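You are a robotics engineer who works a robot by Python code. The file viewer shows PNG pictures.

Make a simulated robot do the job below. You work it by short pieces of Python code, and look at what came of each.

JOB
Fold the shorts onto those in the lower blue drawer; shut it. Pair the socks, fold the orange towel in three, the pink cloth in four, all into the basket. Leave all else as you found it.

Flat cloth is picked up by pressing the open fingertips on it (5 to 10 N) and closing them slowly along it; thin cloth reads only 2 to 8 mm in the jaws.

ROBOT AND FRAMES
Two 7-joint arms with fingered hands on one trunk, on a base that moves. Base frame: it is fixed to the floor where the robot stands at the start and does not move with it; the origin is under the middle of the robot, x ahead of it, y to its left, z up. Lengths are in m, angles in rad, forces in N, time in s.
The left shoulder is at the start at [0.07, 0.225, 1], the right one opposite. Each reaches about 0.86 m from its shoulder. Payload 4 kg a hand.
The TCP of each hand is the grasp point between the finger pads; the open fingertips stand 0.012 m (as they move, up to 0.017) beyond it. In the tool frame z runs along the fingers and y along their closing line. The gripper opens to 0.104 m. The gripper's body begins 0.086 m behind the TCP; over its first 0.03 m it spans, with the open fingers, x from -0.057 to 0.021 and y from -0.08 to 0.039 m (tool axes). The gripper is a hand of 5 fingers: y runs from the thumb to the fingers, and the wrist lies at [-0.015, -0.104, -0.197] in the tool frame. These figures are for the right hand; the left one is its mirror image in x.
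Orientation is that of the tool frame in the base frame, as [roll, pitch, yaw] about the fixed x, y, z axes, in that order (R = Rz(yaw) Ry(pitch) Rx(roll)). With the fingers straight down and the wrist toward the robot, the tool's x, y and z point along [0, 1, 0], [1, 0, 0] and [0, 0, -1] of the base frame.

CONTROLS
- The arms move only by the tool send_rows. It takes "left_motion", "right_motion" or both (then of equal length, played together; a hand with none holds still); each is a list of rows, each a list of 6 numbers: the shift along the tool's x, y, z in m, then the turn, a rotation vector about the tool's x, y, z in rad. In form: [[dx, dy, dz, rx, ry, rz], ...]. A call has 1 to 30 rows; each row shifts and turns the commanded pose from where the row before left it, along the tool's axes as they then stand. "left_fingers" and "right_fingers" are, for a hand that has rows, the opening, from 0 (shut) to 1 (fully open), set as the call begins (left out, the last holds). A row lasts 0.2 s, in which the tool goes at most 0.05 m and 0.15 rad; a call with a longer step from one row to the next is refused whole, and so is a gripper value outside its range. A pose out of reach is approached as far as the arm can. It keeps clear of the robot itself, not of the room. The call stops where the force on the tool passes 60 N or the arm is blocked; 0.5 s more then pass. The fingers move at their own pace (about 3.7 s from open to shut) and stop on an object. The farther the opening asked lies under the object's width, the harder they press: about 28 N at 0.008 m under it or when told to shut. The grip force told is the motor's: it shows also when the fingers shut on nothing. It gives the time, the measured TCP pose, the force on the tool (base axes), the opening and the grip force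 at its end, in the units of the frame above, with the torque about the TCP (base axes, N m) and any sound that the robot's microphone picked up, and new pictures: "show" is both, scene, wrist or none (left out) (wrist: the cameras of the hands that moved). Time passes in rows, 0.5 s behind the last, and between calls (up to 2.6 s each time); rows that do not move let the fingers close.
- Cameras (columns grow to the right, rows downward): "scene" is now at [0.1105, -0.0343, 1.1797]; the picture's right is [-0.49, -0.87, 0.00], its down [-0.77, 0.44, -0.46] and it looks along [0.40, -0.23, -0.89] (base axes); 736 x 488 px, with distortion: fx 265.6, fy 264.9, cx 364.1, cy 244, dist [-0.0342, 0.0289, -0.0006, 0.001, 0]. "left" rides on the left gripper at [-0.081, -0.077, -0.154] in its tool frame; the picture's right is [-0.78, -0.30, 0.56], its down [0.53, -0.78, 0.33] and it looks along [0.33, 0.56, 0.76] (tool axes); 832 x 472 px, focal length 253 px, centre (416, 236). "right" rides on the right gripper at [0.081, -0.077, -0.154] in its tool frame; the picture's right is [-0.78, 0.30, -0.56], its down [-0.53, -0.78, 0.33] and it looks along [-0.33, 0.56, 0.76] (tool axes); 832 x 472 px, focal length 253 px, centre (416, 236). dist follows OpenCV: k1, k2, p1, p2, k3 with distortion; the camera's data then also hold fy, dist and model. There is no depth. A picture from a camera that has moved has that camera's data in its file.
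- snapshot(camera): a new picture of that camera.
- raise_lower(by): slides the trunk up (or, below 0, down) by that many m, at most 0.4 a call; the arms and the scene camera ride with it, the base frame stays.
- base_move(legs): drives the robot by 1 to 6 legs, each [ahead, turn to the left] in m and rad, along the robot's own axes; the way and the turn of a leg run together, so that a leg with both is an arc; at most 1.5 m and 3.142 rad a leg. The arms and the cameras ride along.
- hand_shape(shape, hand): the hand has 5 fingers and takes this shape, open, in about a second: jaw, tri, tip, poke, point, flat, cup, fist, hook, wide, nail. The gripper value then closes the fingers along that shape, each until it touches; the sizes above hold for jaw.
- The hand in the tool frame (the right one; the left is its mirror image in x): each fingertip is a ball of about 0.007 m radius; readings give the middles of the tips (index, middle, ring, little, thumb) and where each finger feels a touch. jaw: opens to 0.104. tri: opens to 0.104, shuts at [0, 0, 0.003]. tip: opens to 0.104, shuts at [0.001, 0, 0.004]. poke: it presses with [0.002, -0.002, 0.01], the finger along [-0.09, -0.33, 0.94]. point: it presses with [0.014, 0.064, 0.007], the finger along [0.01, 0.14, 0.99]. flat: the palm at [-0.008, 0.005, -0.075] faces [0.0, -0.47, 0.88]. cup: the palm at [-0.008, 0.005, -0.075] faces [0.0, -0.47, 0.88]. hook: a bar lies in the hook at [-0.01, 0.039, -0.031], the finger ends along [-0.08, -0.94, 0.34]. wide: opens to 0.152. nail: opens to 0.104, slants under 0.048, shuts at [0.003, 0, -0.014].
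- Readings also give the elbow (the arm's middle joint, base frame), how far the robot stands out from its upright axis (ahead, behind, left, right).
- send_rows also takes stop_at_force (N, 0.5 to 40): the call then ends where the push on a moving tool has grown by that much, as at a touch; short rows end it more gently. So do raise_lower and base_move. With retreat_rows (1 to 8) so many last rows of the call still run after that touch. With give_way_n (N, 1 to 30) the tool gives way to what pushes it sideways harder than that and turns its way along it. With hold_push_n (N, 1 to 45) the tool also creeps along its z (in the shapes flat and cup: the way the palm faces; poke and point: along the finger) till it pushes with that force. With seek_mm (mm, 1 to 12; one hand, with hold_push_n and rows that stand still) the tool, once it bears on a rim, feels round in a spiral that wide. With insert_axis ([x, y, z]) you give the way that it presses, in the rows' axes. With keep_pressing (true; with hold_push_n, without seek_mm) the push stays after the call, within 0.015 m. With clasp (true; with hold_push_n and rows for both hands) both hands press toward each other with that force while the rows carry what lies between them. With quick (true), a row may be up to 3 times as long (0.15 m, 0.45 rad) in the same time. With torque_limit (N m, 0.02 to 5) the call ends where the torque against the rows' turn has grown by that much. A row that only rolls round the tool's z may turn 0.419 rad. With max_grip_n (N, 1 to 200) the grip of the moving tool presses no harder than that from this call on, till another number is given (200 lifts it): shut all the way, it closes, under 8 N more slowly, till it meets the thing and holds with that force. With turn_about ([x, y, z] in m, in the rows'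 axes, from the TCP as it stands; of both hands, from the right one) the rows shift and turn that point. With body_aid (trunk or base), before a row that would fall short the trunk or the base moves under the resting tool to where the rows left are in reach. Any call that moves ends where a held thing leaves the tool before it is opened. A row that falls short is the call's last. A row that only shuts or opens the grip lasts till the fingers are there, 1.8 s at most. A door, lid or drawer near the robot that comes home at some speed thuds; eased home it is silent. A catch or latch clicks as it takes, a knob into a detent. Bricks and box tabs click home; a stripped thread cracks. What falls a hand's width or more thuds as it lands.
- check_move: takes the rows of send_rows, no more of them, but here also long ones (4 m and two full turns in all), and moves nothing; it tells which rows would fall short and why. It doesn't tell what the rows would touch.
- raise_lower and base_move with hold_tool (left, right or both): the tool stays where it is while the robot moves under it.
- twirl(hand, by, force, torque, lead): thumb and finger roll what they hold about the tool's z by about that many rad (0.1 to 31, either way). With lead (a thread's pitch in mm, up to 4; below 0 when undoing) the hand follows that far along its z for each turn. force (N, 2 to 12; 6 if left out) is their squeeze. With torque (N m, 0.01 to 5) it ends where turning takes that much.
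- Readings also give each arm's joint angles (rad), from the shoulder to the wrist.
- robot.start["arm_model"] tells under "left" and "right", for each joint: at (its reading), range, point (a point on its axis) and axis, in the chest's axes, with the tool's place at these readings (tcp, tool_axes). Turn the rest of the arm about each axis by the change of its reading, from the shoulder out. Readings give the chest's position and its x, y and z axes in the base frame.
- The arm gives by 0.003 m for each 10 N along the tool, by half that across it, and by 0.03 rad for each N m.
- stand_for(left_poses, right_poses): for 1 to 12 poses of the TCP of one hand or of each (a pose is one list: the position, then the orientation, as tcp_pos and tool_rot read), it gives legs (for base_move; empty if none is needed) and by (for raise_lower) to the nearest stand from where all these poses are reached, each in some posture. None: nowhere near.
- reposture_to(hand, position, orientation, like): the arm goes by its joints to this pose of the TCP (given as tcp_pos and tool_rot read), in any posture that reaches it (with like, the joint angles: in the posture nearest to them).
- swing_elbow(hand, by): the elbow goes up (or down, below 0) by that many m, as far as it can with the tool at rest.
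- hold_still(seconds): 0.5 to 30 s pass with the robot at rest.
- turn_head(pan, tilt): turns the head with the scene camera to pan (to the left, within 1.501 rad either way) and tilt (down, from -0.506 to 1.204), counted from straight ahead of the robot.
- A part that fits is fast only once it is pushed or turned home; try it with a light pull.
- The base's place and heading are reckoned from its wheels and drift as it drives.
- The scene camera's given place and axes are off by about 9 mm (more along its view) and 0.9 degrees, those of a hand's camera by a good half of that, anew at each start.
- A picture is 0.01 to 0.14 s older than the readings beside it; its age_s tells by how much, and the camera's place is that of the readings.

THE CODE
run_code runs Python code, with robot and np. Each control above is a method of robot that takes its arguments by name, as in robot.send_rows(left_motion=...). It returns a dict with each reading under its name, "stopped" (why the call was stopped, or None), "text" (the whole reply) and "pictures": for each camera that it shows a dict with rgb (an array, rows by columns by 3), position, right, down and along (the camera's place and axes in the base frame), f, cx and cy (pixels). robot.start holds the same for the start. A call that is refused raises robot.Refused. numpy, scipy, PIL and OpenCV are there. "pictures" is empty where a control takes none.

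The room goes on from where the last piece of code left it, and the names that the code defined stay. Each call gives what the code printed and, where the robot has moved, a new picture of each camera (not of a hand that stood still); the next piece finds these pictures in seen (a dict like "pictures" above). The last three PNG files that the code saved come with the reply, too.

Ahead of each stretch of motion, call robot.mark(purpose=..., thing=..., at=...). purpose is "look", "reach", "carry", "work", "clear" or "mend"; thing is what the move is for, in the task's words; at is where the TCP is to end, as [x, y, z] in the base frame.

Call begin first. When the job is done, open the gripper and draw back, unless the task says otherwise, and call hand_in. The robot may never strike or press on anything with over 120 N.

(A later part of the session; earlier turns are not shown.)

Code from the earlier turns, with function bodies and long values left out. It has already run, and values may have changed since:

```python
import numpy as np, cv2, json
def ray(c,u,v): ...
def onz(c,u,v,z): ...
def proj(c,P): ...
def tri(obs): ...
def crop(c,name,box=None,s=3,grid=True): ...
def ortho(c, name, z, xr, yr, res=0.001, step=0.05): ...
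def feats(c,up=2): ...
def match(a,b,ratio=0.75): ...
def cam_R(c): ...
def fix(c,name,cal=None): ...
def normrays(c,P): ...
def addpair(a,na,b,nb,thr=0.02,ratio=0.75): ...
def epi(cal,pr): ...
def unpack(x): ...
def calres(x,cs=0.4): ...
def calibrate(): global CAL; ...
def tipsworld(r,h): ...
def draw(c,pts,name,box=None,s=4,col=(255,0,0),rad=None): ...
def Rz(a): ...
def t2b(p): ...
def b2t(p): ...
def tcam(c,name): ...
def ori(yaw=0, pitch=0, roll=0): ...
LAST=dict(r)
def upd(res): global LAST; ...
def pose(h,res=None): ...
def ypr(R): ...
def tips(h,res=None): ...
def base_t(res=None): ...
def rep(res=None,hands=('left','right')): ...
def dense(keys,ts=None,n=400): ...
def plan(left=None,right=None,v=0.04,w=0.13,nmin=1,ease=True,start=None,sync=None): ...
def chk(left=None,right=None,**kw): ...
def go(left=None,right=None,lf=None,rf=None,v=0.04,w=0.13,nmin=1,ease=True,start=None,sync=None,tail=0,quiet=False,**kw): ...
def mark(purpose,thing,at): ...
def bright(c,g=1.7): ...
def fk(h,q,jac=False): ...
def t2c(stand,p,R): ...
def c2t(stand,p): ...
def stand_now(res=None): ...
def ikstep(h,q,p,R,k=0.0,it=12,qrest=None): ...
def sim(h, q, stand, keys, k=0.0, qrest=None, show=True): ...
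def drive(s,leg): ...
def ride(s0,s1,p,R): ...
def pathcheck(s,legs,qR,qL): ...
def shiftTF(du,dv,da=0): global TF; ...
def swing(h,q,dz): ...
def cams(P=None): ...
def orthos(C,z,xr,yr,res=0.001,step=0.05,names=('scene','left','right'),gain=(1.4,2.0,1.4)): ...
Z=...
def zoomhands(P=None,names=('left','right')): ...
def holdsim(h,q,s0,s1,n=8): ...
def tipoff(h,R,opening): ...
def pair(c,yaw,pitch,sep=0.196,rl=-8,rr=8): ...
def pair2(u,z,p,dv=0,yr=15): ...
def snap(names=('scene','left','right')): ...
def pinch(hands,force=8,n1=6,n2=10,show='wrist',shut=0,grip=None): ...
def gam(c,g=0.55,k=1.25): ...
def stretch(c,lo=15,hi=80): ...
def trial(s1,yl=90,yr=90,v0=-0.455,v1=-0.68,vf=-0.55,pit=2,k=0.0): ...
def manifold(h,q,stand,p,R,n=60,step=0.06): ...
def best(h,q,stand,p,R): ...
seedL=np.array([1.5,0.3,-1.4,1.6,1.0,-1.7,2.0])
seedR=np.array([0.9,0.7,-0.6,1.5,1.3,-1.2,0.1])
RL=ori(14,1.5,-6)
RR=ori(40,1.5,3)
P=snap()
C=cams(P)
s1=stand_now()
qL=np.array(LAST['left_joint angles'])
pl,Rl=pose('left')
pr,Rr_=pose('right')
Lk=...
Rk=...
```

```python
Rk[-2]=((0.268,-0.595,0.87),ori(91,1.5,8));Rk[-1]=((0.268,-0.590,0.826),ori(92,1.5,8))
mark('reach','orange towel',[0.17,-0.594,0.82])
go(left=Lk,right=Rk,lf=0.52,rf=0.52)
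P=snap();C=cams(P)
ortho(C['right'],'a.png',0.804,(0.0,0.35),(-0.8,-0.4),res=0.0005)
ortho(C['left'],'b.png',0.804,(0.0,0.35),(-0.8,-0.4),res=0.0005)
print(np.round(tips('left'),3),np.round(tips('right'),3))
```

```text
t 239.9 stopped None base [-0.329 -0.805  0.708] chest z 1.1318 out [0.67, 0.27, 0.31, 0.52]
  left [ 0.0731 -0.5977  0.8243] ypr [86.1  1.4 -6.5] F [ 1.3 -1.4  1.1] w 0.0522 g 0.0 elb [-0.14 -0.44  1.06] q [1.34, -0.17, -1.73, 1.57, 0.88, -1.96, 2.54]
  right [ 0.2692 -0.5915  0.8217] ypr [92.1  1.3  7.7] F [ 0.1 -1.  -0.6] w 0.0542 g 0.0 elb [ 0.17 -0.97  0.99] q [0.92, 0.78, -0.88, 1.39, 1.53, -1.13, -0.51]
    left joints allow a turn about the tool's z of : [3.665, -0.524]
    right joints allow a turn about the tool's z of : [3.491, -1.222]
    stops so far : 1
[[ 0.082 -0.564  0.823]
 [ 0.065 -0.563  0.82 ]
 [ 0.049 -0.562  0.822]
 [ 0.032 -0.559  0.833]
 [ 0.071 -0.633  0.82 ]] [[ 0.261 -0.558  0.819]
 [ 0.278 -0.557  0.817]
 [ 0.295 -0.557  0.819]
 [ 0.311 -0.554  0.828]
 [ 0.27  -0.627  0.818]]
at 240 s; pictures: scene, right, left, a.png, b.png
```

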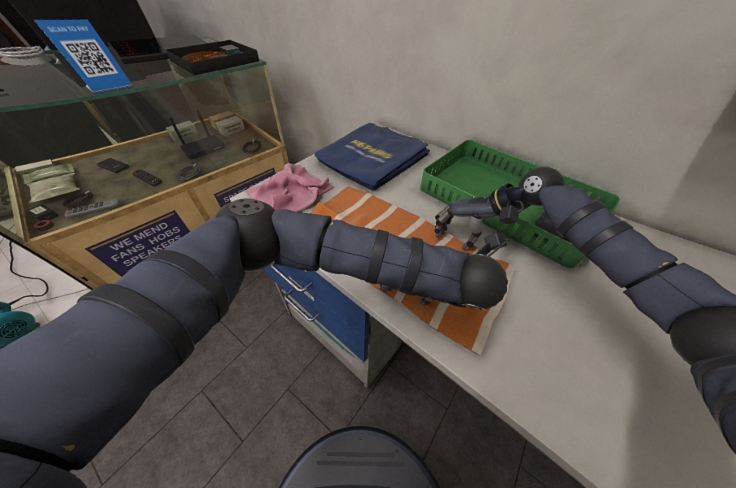

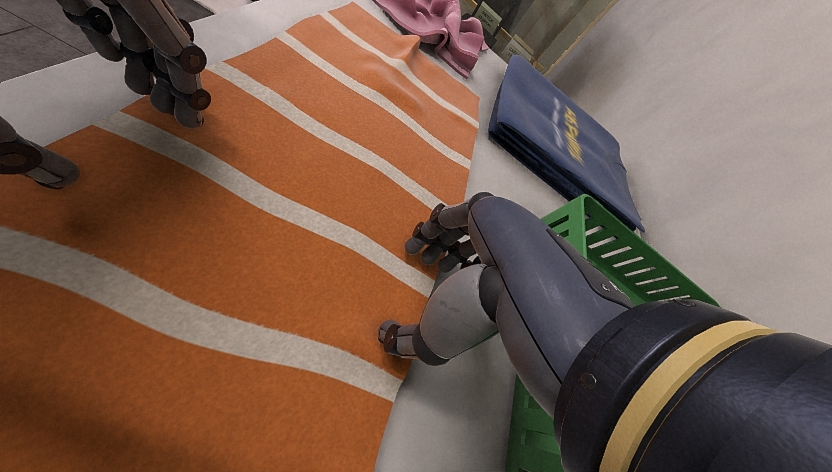

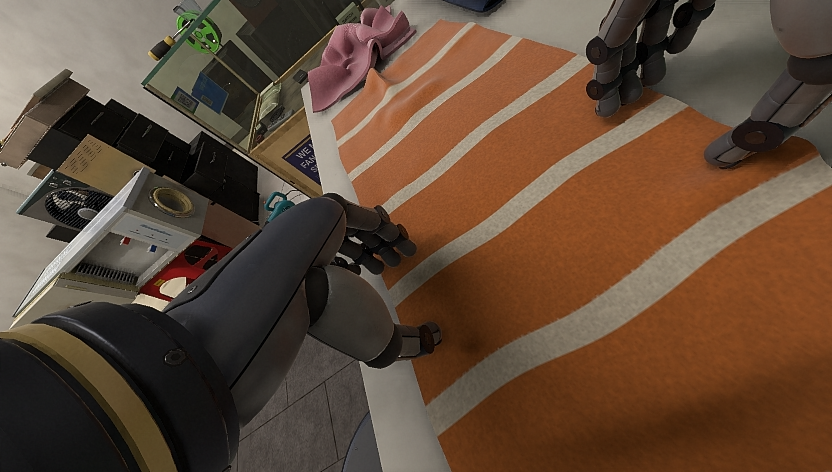

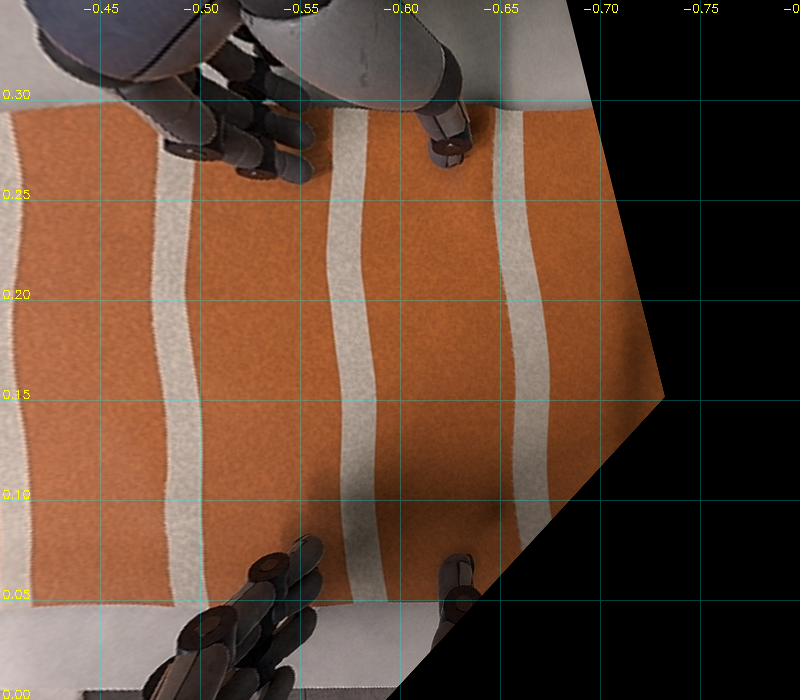

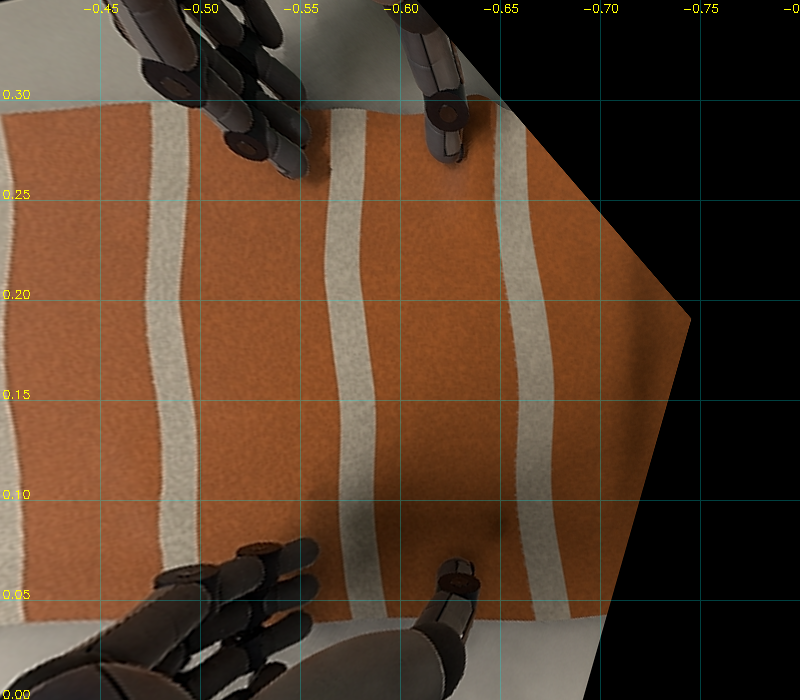

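```python
mark('work','orange towel',[0.17,-0.594,0.815])
pinch(['left','right'],force=8,n1=7,n2=11,grip=200)
```

```text
t 241.8 stopped None base [-0.329 -0.805  0.708] chest z 1.1319 out [0.67, 0.27, 0.31, 0.52]
  left [ 0.0737 -0.5972  0.8145] ypr [86.   1.3 -6.6] F [ 1.3 -0.1  5.3] w 0.0527 g 0.2 elb [-0.14 -0.45  1.05] q [1.32, -0.17, -1.74, 1.56, 0.86, -1.94, 2.53]
  right [ 0.2676 -0.591   0.815 ] ypr [91.9  1.5  7.4] F [ 1.2 -2.3  7.1] w 0.0545 g 0.1 elb [ 0.16 -0.97  0.99] q [0.9, 0.78, -0.88, 1.38, 1.52, -1.11, -0.52]
    left_mean force : [1.54, -0.5, 2.27]
    right_mean force : [1.43, -1.12, 4.79]
    left joints allow a turn about the tool's z of : [3.84, -0.524]
    right joints allow a turn about the tool's z of : [3.491, -1.222]
    stops so far : 1
left [[0.0827, -0.5631, 0.813], [0.0658, -0.5626, 0.8098], [0.0492, -0.5611, 0.8126], [0.0329, -0.5585, 0.8232], [0.0721, -0.6323, 0.8103]]
right [[0.2598, -0.557, 0.8126], [0.2758, -0.5562, 0.811], [0.2937, -0.5561, 0.8122], [0.3095, -0.5538, 0.8221], [0.2687, -0.6254, 0.8119]]
t 246.5 stopped None base [-0.329 -0.805  0.708] chest z 1.1319 out [0.66, 0.27, 0.31, 0.52]
  left [ 0.0747 -0.5967  0.8143] ypr [86.   1.5 -6.8] F [3.7 1.6 8.1] w 0.0 g 28.3 elb [-0.14 -0.45  1.05] q [1.32, -0.17, -1.74, 1.55, 0.86, -1.94, 2.53]
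  right [ 0.2651 -0.59    0.8157] ypr [92.2  1.6  7.6] F [-0.9 -1.3  8.8] w 0.0 g 28.7 elb [ 0.16 -0.97  0.99] q [0.9, 0.78, -0.88, 1.39, 1.52, -1.12, -0.52]
    left_mean force : [3.65, 0.58, 7.94]
    right_mean force : [-0.36, -0.77, 8.13]
    left joints allow a turn about the tool's z of : [3.84, -0.524]
    right joints allow a turn about the tool's z of : [3.491, -1.222]
    stops so far : 1
at 247 s; pictures: scene, right, left, z.png
```

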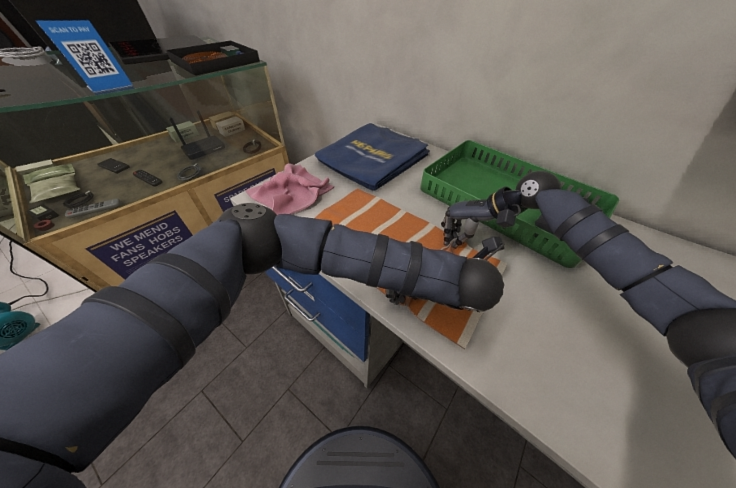

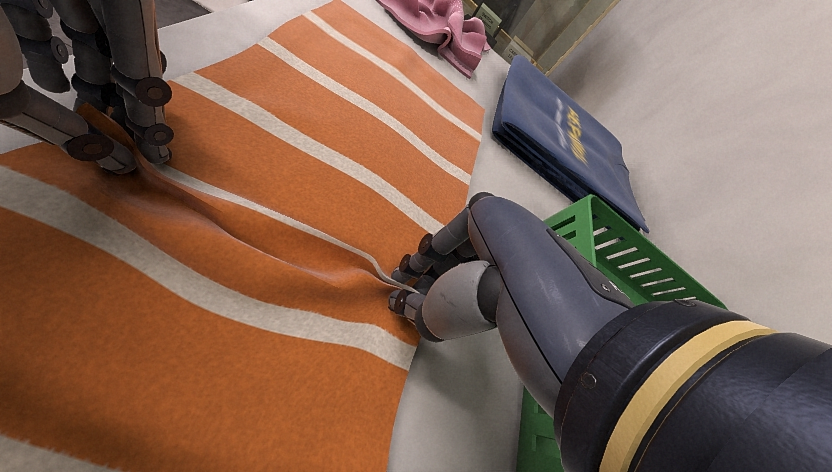

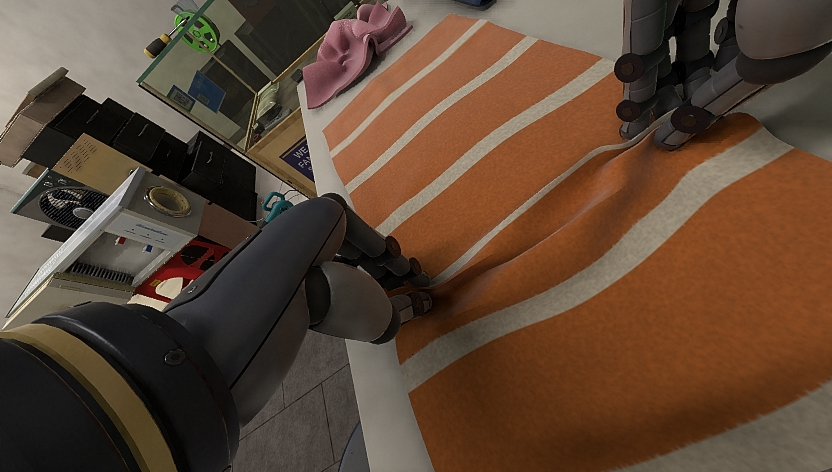

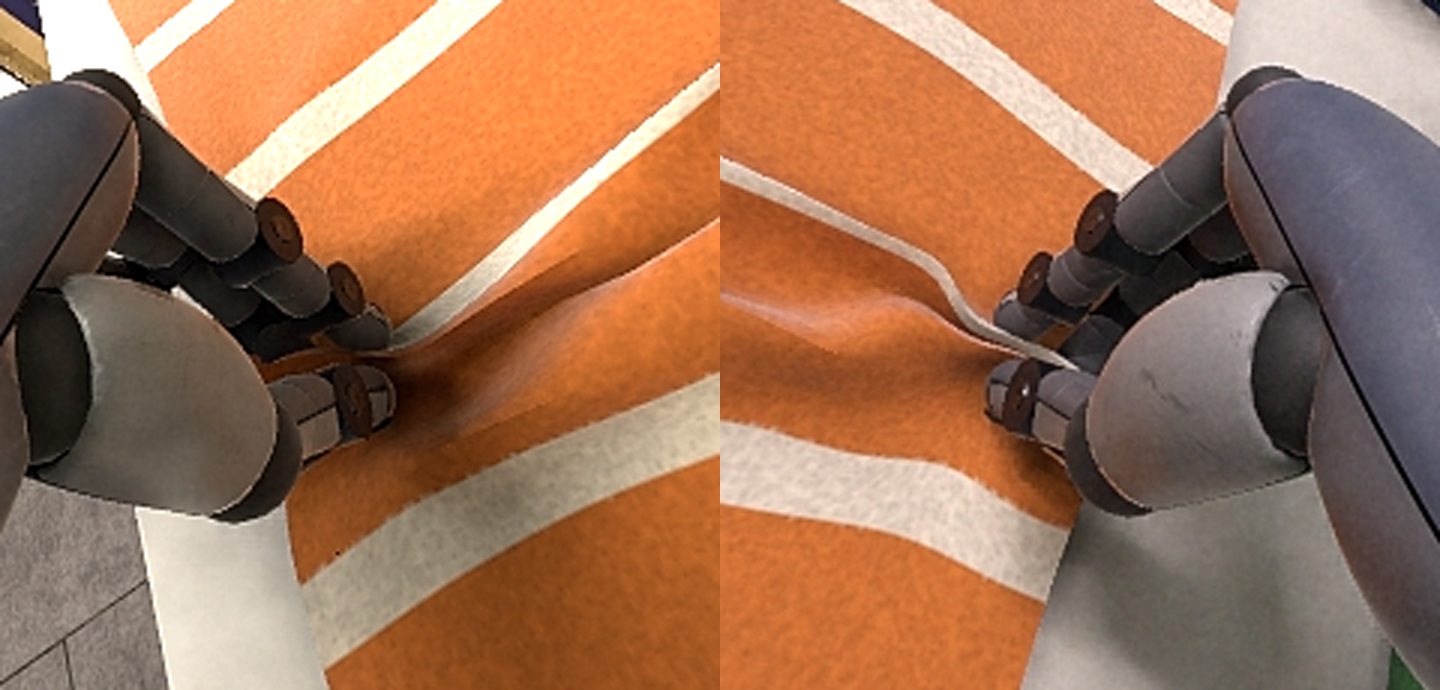

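```python
s1=stand_now();pl,Rl=pose('left');pr,Rr_=pose('right');SEP=np.linalg.norm((pl-pr)[:2]);c0=(pl+pr)/2
yaw0=np.degrees(np.arctan2(*(pl-pr)[[1,0]]))-90
print(SEP,c0,yaw0)
legs=[[0,-0.2],[0.14,-0.38]]
s2=s1
for l in legs:s2=drive(s2,l)
print('s2',s2,np.hypot(s2[0]-0.003,s2[1]+0.553))
cA,RA=ride(s2,s1,np.array([0.39,-0.61,1.255]),ori(0,25,0));yA=ypr(RA)[0];print(cA,yA)
def pk(lst,sep=None,rl=-7,rr=7.5):
    L=[];Rr=[]
    for c,y,p in lst:
        a,b=pair(c,y,p,sep or SEP,rl,rr);L.append(a);Rr.append(b)
    return L,Rr
Lk,Rk=pk([(c0+[0,0.004,0.05],88,2),(c0+[-0.005,0.07,0.2],74,10),(c0*0.35+cA*0.65+[0,0,0.06],50,20),(cA,yA,25)])
chk(left=Lk,right=Rk)
qL=np.array(LAST['left_joint angles']);qR=np.array(LAST['right_joint angles'])
oL=sim('left',qL,s1,[pose('left')]+Lk);oR=sim('right',qR,s1,[pose('right')]+Rk)
pathcheck(s1,legs,oR[-1][0],oL[-1][0])
L2,R2=pk([((0.46,-0.585,1.2),-2.5,25),((0.46,-0.585,1.15),-2.5,25),((0.63,-0.592,0.98),-2.5,35),((0.475,-0.585,0.84),-2.5,10)])
o=sim('left',oL[-1][0],s2,[ride(s1,s2,*Lk[-1])]+L2);o=sim('right',oR[-1][0],s2,[ride(s1,s2,*Rk[-1])]+R2)
```

```text
0.19060377750716276 [ 0.16989238 -0.59334994  0.815     ] -267.97216417765503
s2 [-0.19717516 -0.76145764  0.128       1.1319    ] 0.28900636892131853
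[ 0.07879041 -0.35649349  1.255     ] 33.2
16 rows; every row is in reach
left end q [2.02, 0.82, -1.36, 1.7, 1.26, -1.21, 0.86] elbow [-0.41 -0.28  1.24] max err 0.0 0.0 elbow v [-0.44 -0.28] zmin 1.05
right end q [1.78, 0.26, -1.01, 1.65, 0.72, -1.82, 1.17] elbow [ 0.15 -0.78  1.21] max err 0.0 0.0 elbow v [-0.99 -0.78] zmin 0.99
[-0.33 -0.8   0.66] dr 0.29 Relb [ 0.15 -0.8 ] R [ 0.15 -0.46] L [ 0.05 -0.3 ] Lelb [-0.38 -0.27]
[-0.33 -0.8   0.61] dr 0.29 Relb [ 0.15 -0.83] R [ 0.17 -0.48] L [ 0.08 -0.31] Lelb [-0.35 -0.27]
[-0.33 -0.8   0.56] dr 0.29 Relb [ 0.15 -0.85] R [ 0.18 -0.51] L [ 0.1  -0.34] Lelb [-0.33 -0.27]
[-0.33 -0.8   0.51] dr 0.29 Relb [ 0.15 -0.87] R [ 0.2  -0.54] L [ 0.12 -0.36] Lelb [-0.3  -0.27]
[-0.3  -0.79  0.41] dr 0.29 Relb [ 0.17 -0.9 ] R [ 0.25 -0.57] L [ 0.2  -0.39] Lelb [-0.22 -0.26]
[-0.27 -0.78  0.32] dr 0.3 Relb [ 0.19 -0.93] R [ 0.3  -0.61] L [ 0.26 -0.42] Lelb [-0.14 -0.26]
[-0.23 -0.77  0.22] dr 0.31 Relb [ 0.21 -0.97] R [ 0.35 -0.66] L [ 0.33 -0.47] Lelb [-0.05 -0.26]
[-0.2  -0.76  0.13] dr 0.33 Relb [ 0.22 -1.  ] R [ 0.39 -0.71] L [ 0.39 -0.51] Lelb [ 0.03 -0.28]
left end q [1.35, 0.7, -1.58, 1.37, 0.96, -0.65, 0.81] elbow [ 0.08 -0.3   1.07] max err 0.0 0.0 elbow v [-0.38 -0.27] zmin 1.07
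right end q [1.16, 0.24, -1.33, 1.38, 0.39, -1.27, 1.39] elbow [ 0.21 -1.    1.01] max err 0.0 0.0 elbow v [-1.   -0.95] zmin 1.01
at 247 s; pictures: scene
```

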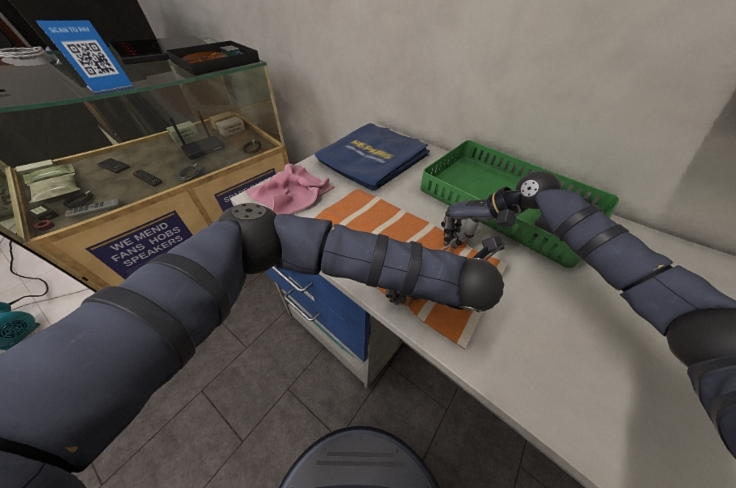

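```python
mark('carry','orange towel',cA)
go(left=Lk,right=Rk,v=0.035,w=0.1)
```

```text
t 250.7 stopped None base [-0.329 -0.805  0.708] chest z 1.1324 out [0.65, 0.27, 0.52, 0.36]
  left [ 0.0273 -0.2769  1.2502] ypr [33.5 25.  -7. ] F [-0.1 -0.3 -0.5] w 0.0 g 28.3 elb [-0.42 -0.28  1.26] q [2.13, 0.83, -1.53, 1.7, 1.3, -1.12, 0.89]
  right [ 0.133  -0.4349  1.249 ] ypr [33.1 25.1  7.4] F [-0.5 -1.9 -1.7] w 0.0 g 27.9 elb [ 0.15 -0.77  1.2 ] q [1.75, 0.24, -0.99, 1.64, 0.68, -1.82, 1.15]
    left joints allow a turn about the tool's z of : [2.094, -2.443]
    right joints allow a turn about the tool's z of : [1.745, -2.618]
    stops so far : 1
at 251 s; pictures: scene, right, left
```

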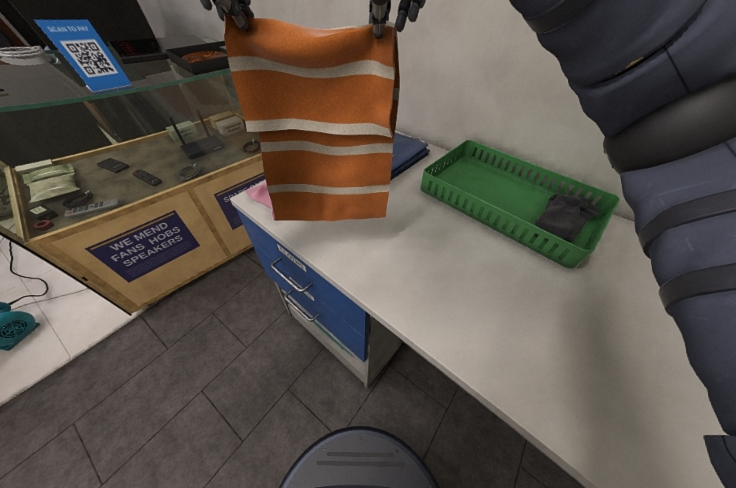

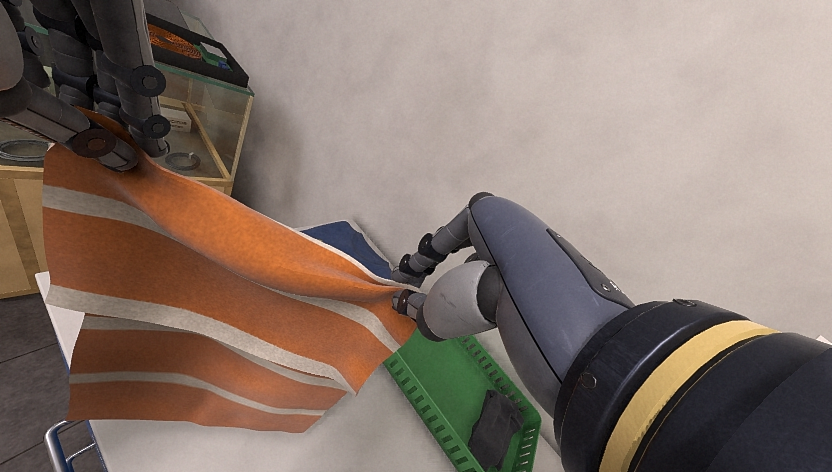

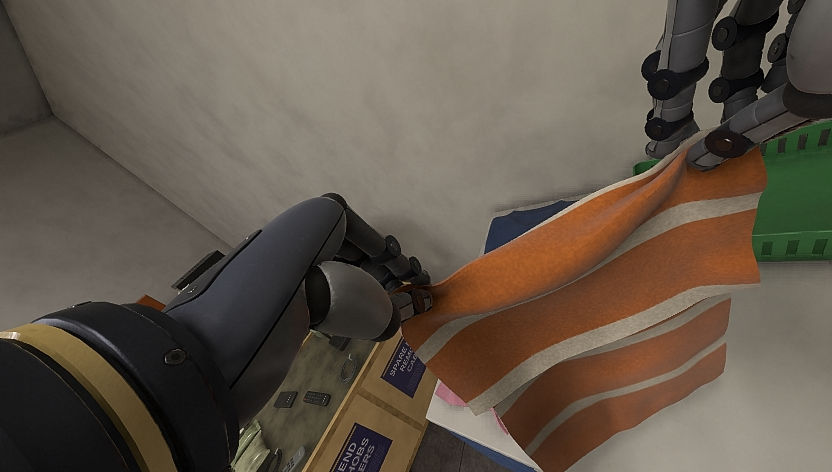

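```python
P=snap();C=cams(P)
for n,a,b in[('BL',(274,219),(68,419)),('BR',(386,217),(305,432)),('FL',(247,130),(46,305)),('FR',(391,136),(356,394))]:
    print(n,tri([(C['scene'],*a),(C['right'],*b)]))
```

```text
BL (array([-0.02075168, -0.27821806,  0.89716212]), [0.003508120874832458, 0.003508120874832432])
BR (array([ 0.16226595, -0.4571936 ,  0.88833517]), [0.0019239823600202273, 0.0019239823600203229])
FL (array([-0.01230984, -0.26761493,  1.09772822]), [0.002909569402573143, 0.0029095694025730924])
FR (array([ 0.13937271, -0.46596221,  1.0982257 ]), [0.0012782954476548754, 0.0012782954476547128])
at 254 s; pictures: none, as the robot has not moved
```

```python
mark('carry','orange towel',[0.39,-0.61,1.25])
res=upd(robot.base_move(legs=legs));rep()
P=snap();C=cams(P)
ortho(C['scene'],'a.png',0.868,(0.3,0.75),(-0.95,-0.3),res=0.0006)
ortho(C['right'],'b.png',0.868,(0.3,0.75),(-0.95,-0.3),res=0.0006)
ortho(C['left'],'c.png',0.868,(0.3,0.75),(-0.95,-0.3),res=0.0006)
```

```text
t 257.2 stopped None base [-0.198 -0.767  0.133] chest z 1.1324 out [0.65, 0.27, 0.52, 0.36]
  left [ 0.3897 -0.5115  1.2507] ypr [ 0.4 24.8 -6.8] F [-1.2 -0.4 -1.6] w 0.0 g 27.9 elb [ 0.01 -0.28  1.26] q [2.12, 0.83, -1.52, 1.7, 1.31, -1.12, 0.88]
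  right [ 0.3925 -0.7029  1.2491] ypr [ 0.3 24.9  7.2] F [-0.7 -0.8 -0.6] w 0.0 g 28.2 elb [ 0.22 -1.    1.2 ] q [1.75, 0.24, -0.99, 1.64, 0.68, -1.82, 1.15]
    stops so far : 1
at 259 s; pictures: scene, right, left, a.png, b.png, c.png
```

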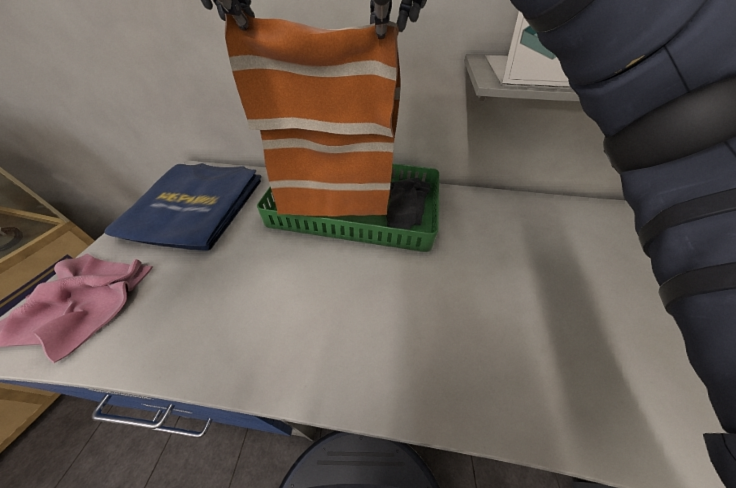

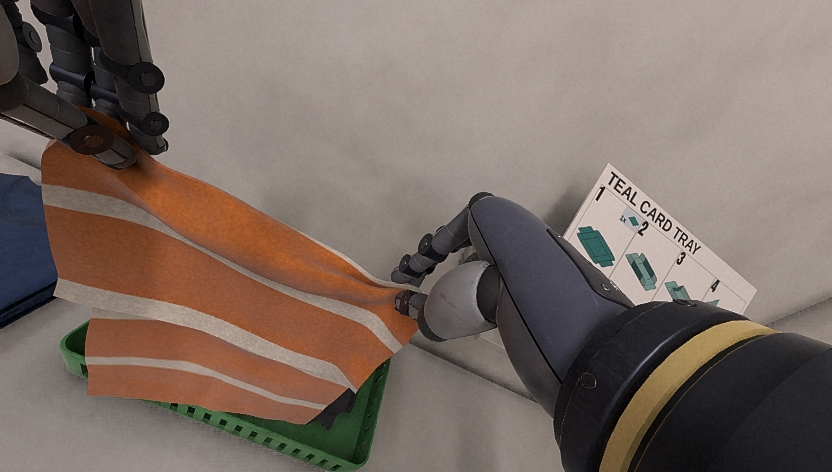

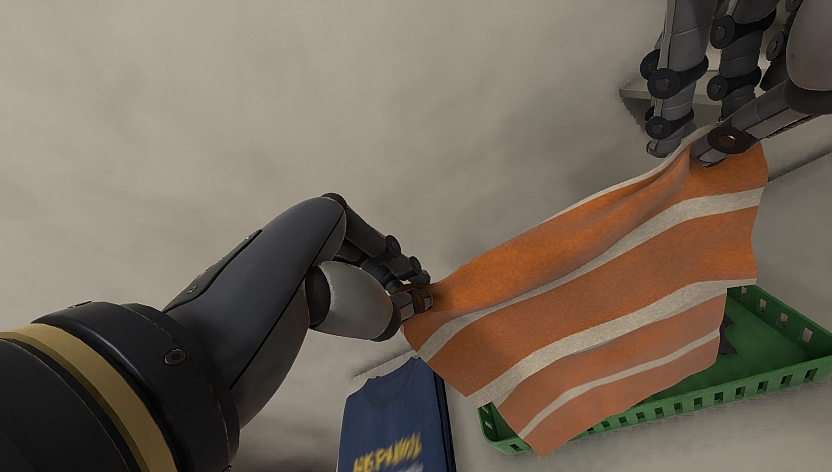

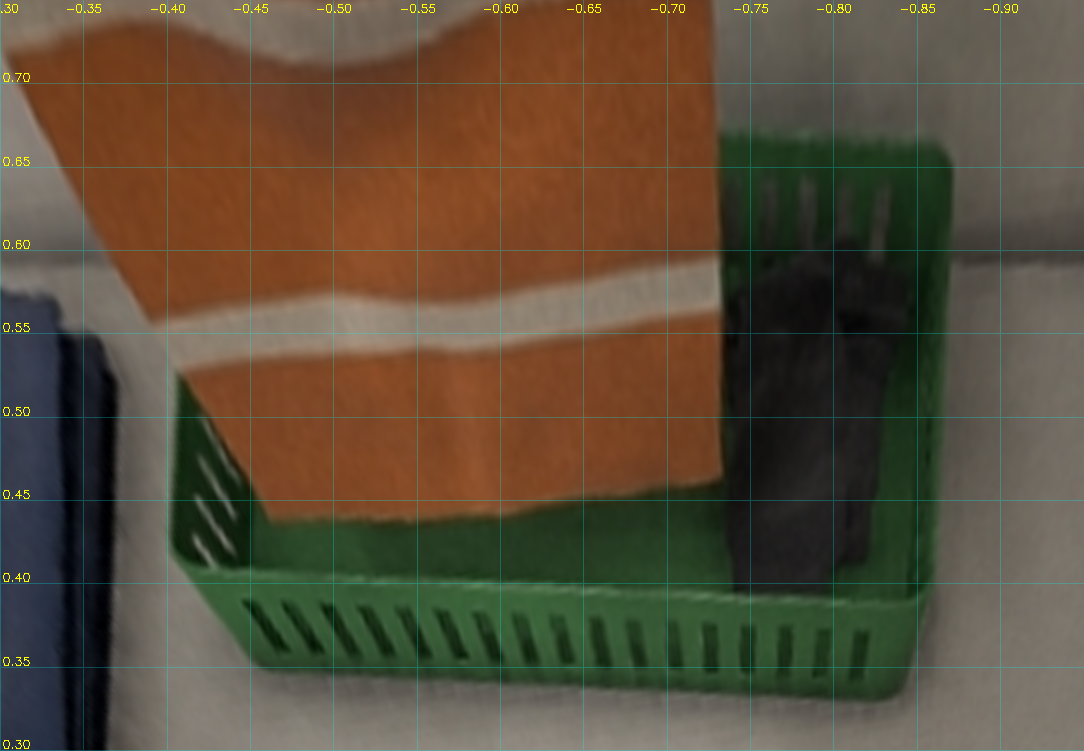

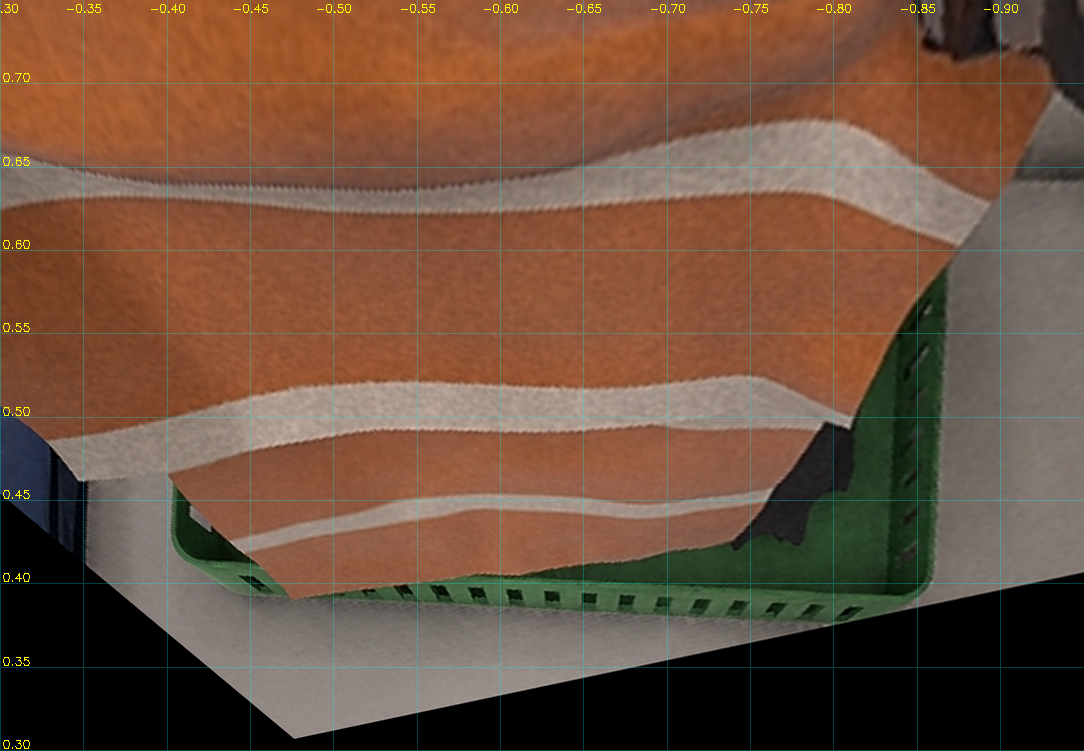

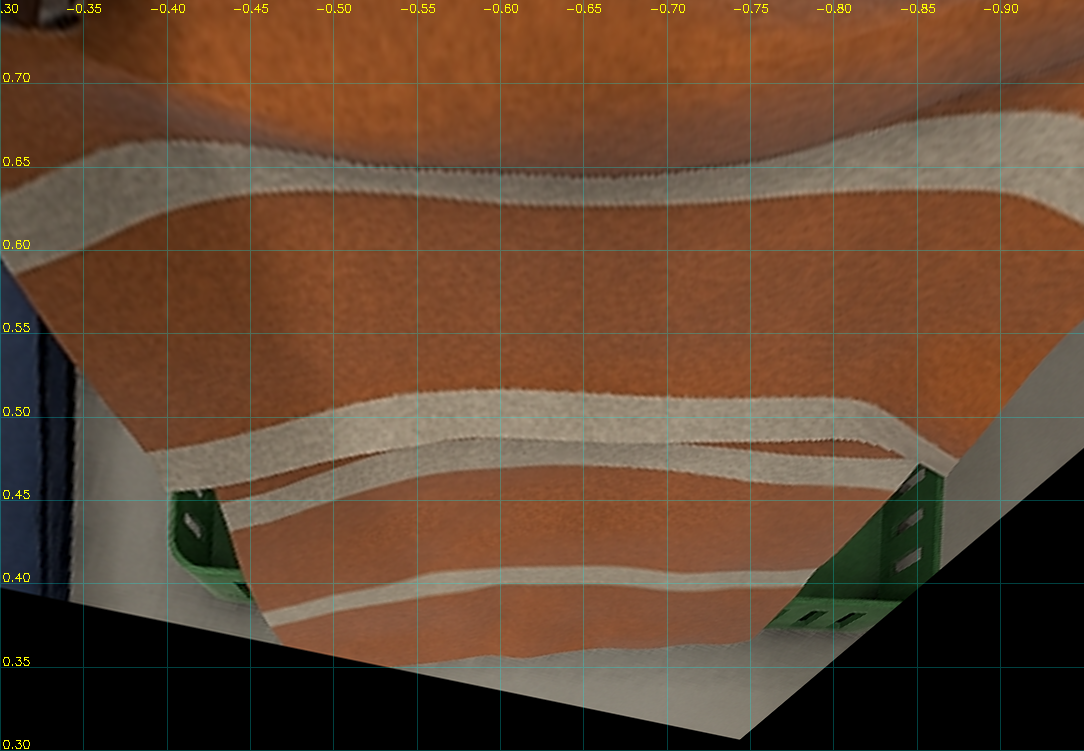

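```python
def bc(u,z): return np.array([u,-0.587-0.045*(u-0.46),z])
YB=-2.6
Lk,Rk=pk([(bc(0.438,1.225),YB,25),(bc(0.452,1.168),YB,25),(bc(0.50,1.128),YB,27),(bc(0.61,1.02),YB,34),(bc(0.622,0.985),YB,35),(bc(0.618,0.968),YB,35)])
if chk(left=Lk,right=Rk,v=0.02):
    mark('work','orange towel',bc(0.618,0.968))
    go(left=Lk,right=Rk,v=0.02)
```

```text
22 rows; every row is in reach
t 267.0 stopped None base [-0.198 -0.767  0.133] chest z 1.132 out [0.88, 0.27, 0.41, 0.33]
  left [ 0.6237 -0.5     0.9675] ypr [-2.7 34.9 -7. ] F [ 0.1 -1.2  0.5] w 0.0 g 27.9 elb [ 0.13 -0.37  1.1 ] q [1.46, 0.43, -1.58, 0.87, 0.88, -0.27, 0.79]
  right [ 0.6146 -0.6897  0.9668] ypr [-2.5 35.   7.6] F [-1.2 -1.6  0.7] w 0.0 g 27.9 elb [ 0.23 -0.97  1.07] q [1.37, 0.16, -1.41, 1.01, 0.15, -0.94, 1.45]
    left joints allow a turn about the tool's z of : [0.0, -1.396]
    right joints allow a turn about the tool's z of : [0.873, -0.698]
    stops so far : 1
at 267 s; pictures: scene, right, left
```

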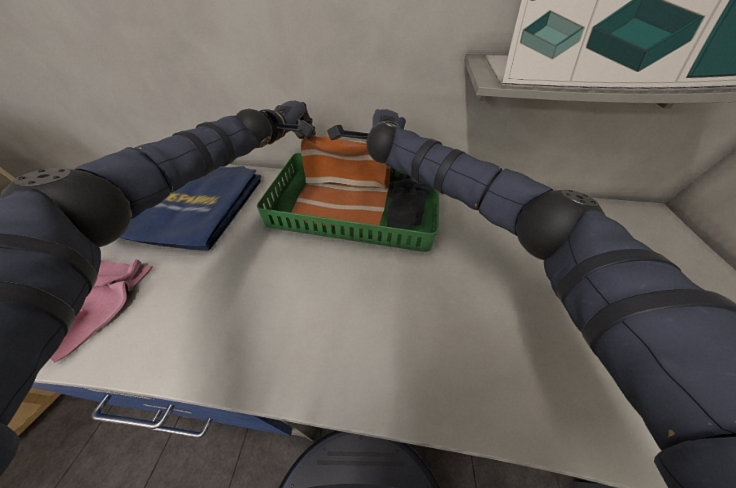

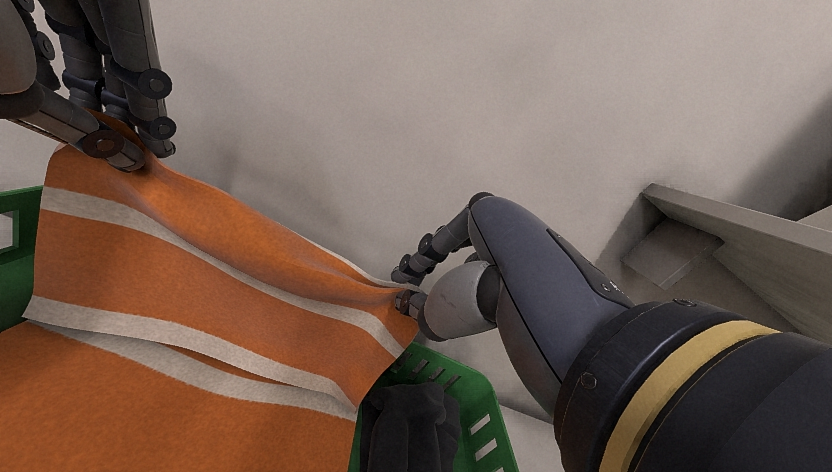

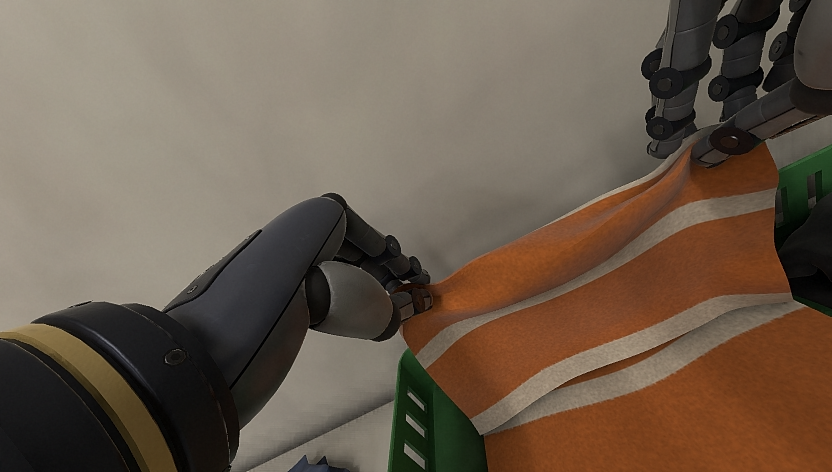

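```python
P=snap();C=cams(P)
ortho(C['scene'],'a.png',0.809,(0.38,0.72),(-0.9,-0.35),res=0.0005)
ortho(C['right'],'b.png',0.809,(0.38,0.72),(-0.9,-0.35),res=0.0005)
for n,a,b in[('FL',(483,435),(22,317)),('FR',(792,300),(358,410))]:
    print(n,tri([(C['left'],*a),(C['right'],*b)]))
```

```text
FL (array([ 0.60961835, -0.46921182,  0.80759731]), [0.0010809518665426342, 0.0010809518665424378])
FR (array([ 0.61144392, -0.72580417,  0.81481331]), [0.002405655809180074, 0.0024056558091800594])
at 269 s; pictures: a.png, b.png
```

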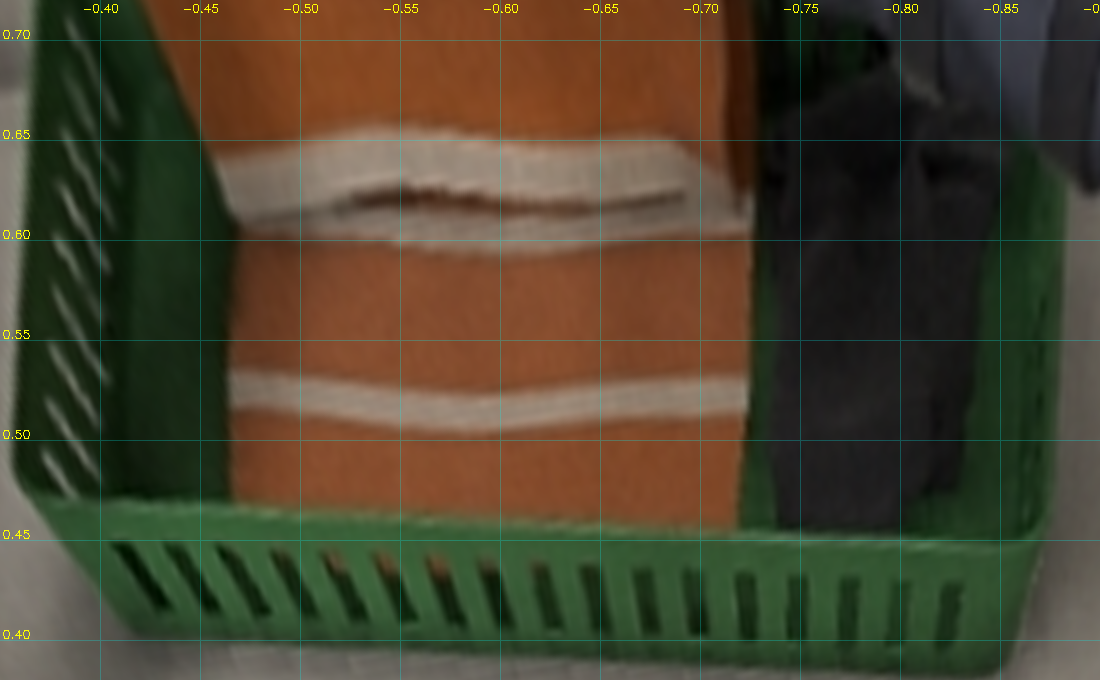

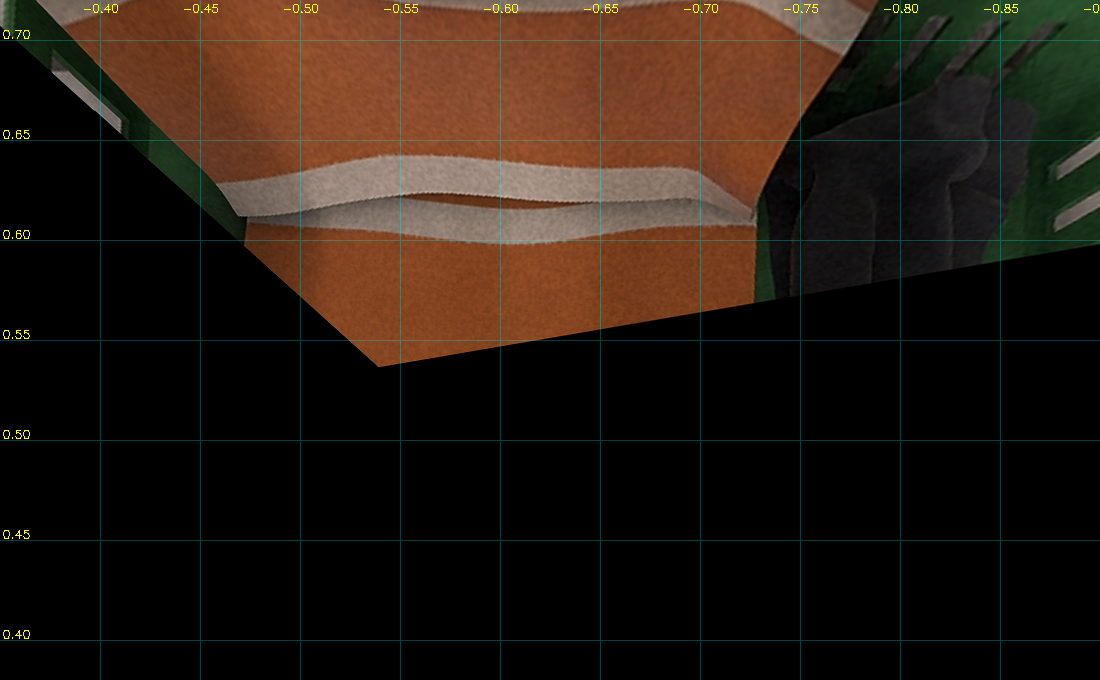

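```python
def bc(u,z): return np.array([u,-0.589-0.04*(u-0.46),z])
Lk,Rk=pk([(bc(0.595,0.951),YB,32),(bc(0.53,0.892),-1.8,20),(bc(0.487,0.852),-1.5,11),(bc(0.472,0.836),-1.5,8)])
if chk(left=Lk,right=Rk,v=0.02):
    mark('work','orange towel',bc(0.472,0.836))
    go(left=Lk,right=Rk,v=0.018)
    P=snap();C=cams(P)
    ortho(C['left'],'a.png',0.818,(0.38,0.72),(-0.9,-0.35),res=0.0005)
    ortho(C['right'],'b.png',0.818,(0.38,0.72),(-0.9,-0.35),res=0.0005)
```

```text
12 rows; every row is in reach
t 272.2 stopped None base [-0.198 -0.767  0.133] chest z 1.1318 out [0.74, 0.27, 0.49, 0.36]
  left [ 0.4742 -0.4939  0.836 ] ypr [-1.8  8.1 -6.8] F [ 0.7 -1.1  0.8] w 0.0 g 28.0 elb [ 0.08 -0.31  1.08] q [1.39, 0.68, -1.65, 1.35, 1.0, -0.65, 0.83]
  right [ 0.4688 -0.6849  0.837 ] ypr [-1.6  7.9  7.3] F [ 0.8 -3.   1. ] w 0.0 g 27.6 elb [ 0.21 -1.01  1.02] q [1.22, 0.27, -1.4, 1.37, 0.49, -1.24, 1.4]
    left joints allow a turn about the tool's z of : [0.175, -1.92]
    right joints allow a turn about the tool's z of : [1.396, -2.094]
    stops so far : 1
at 272 s; pictures: scene, right, left, a.png, b.png
```

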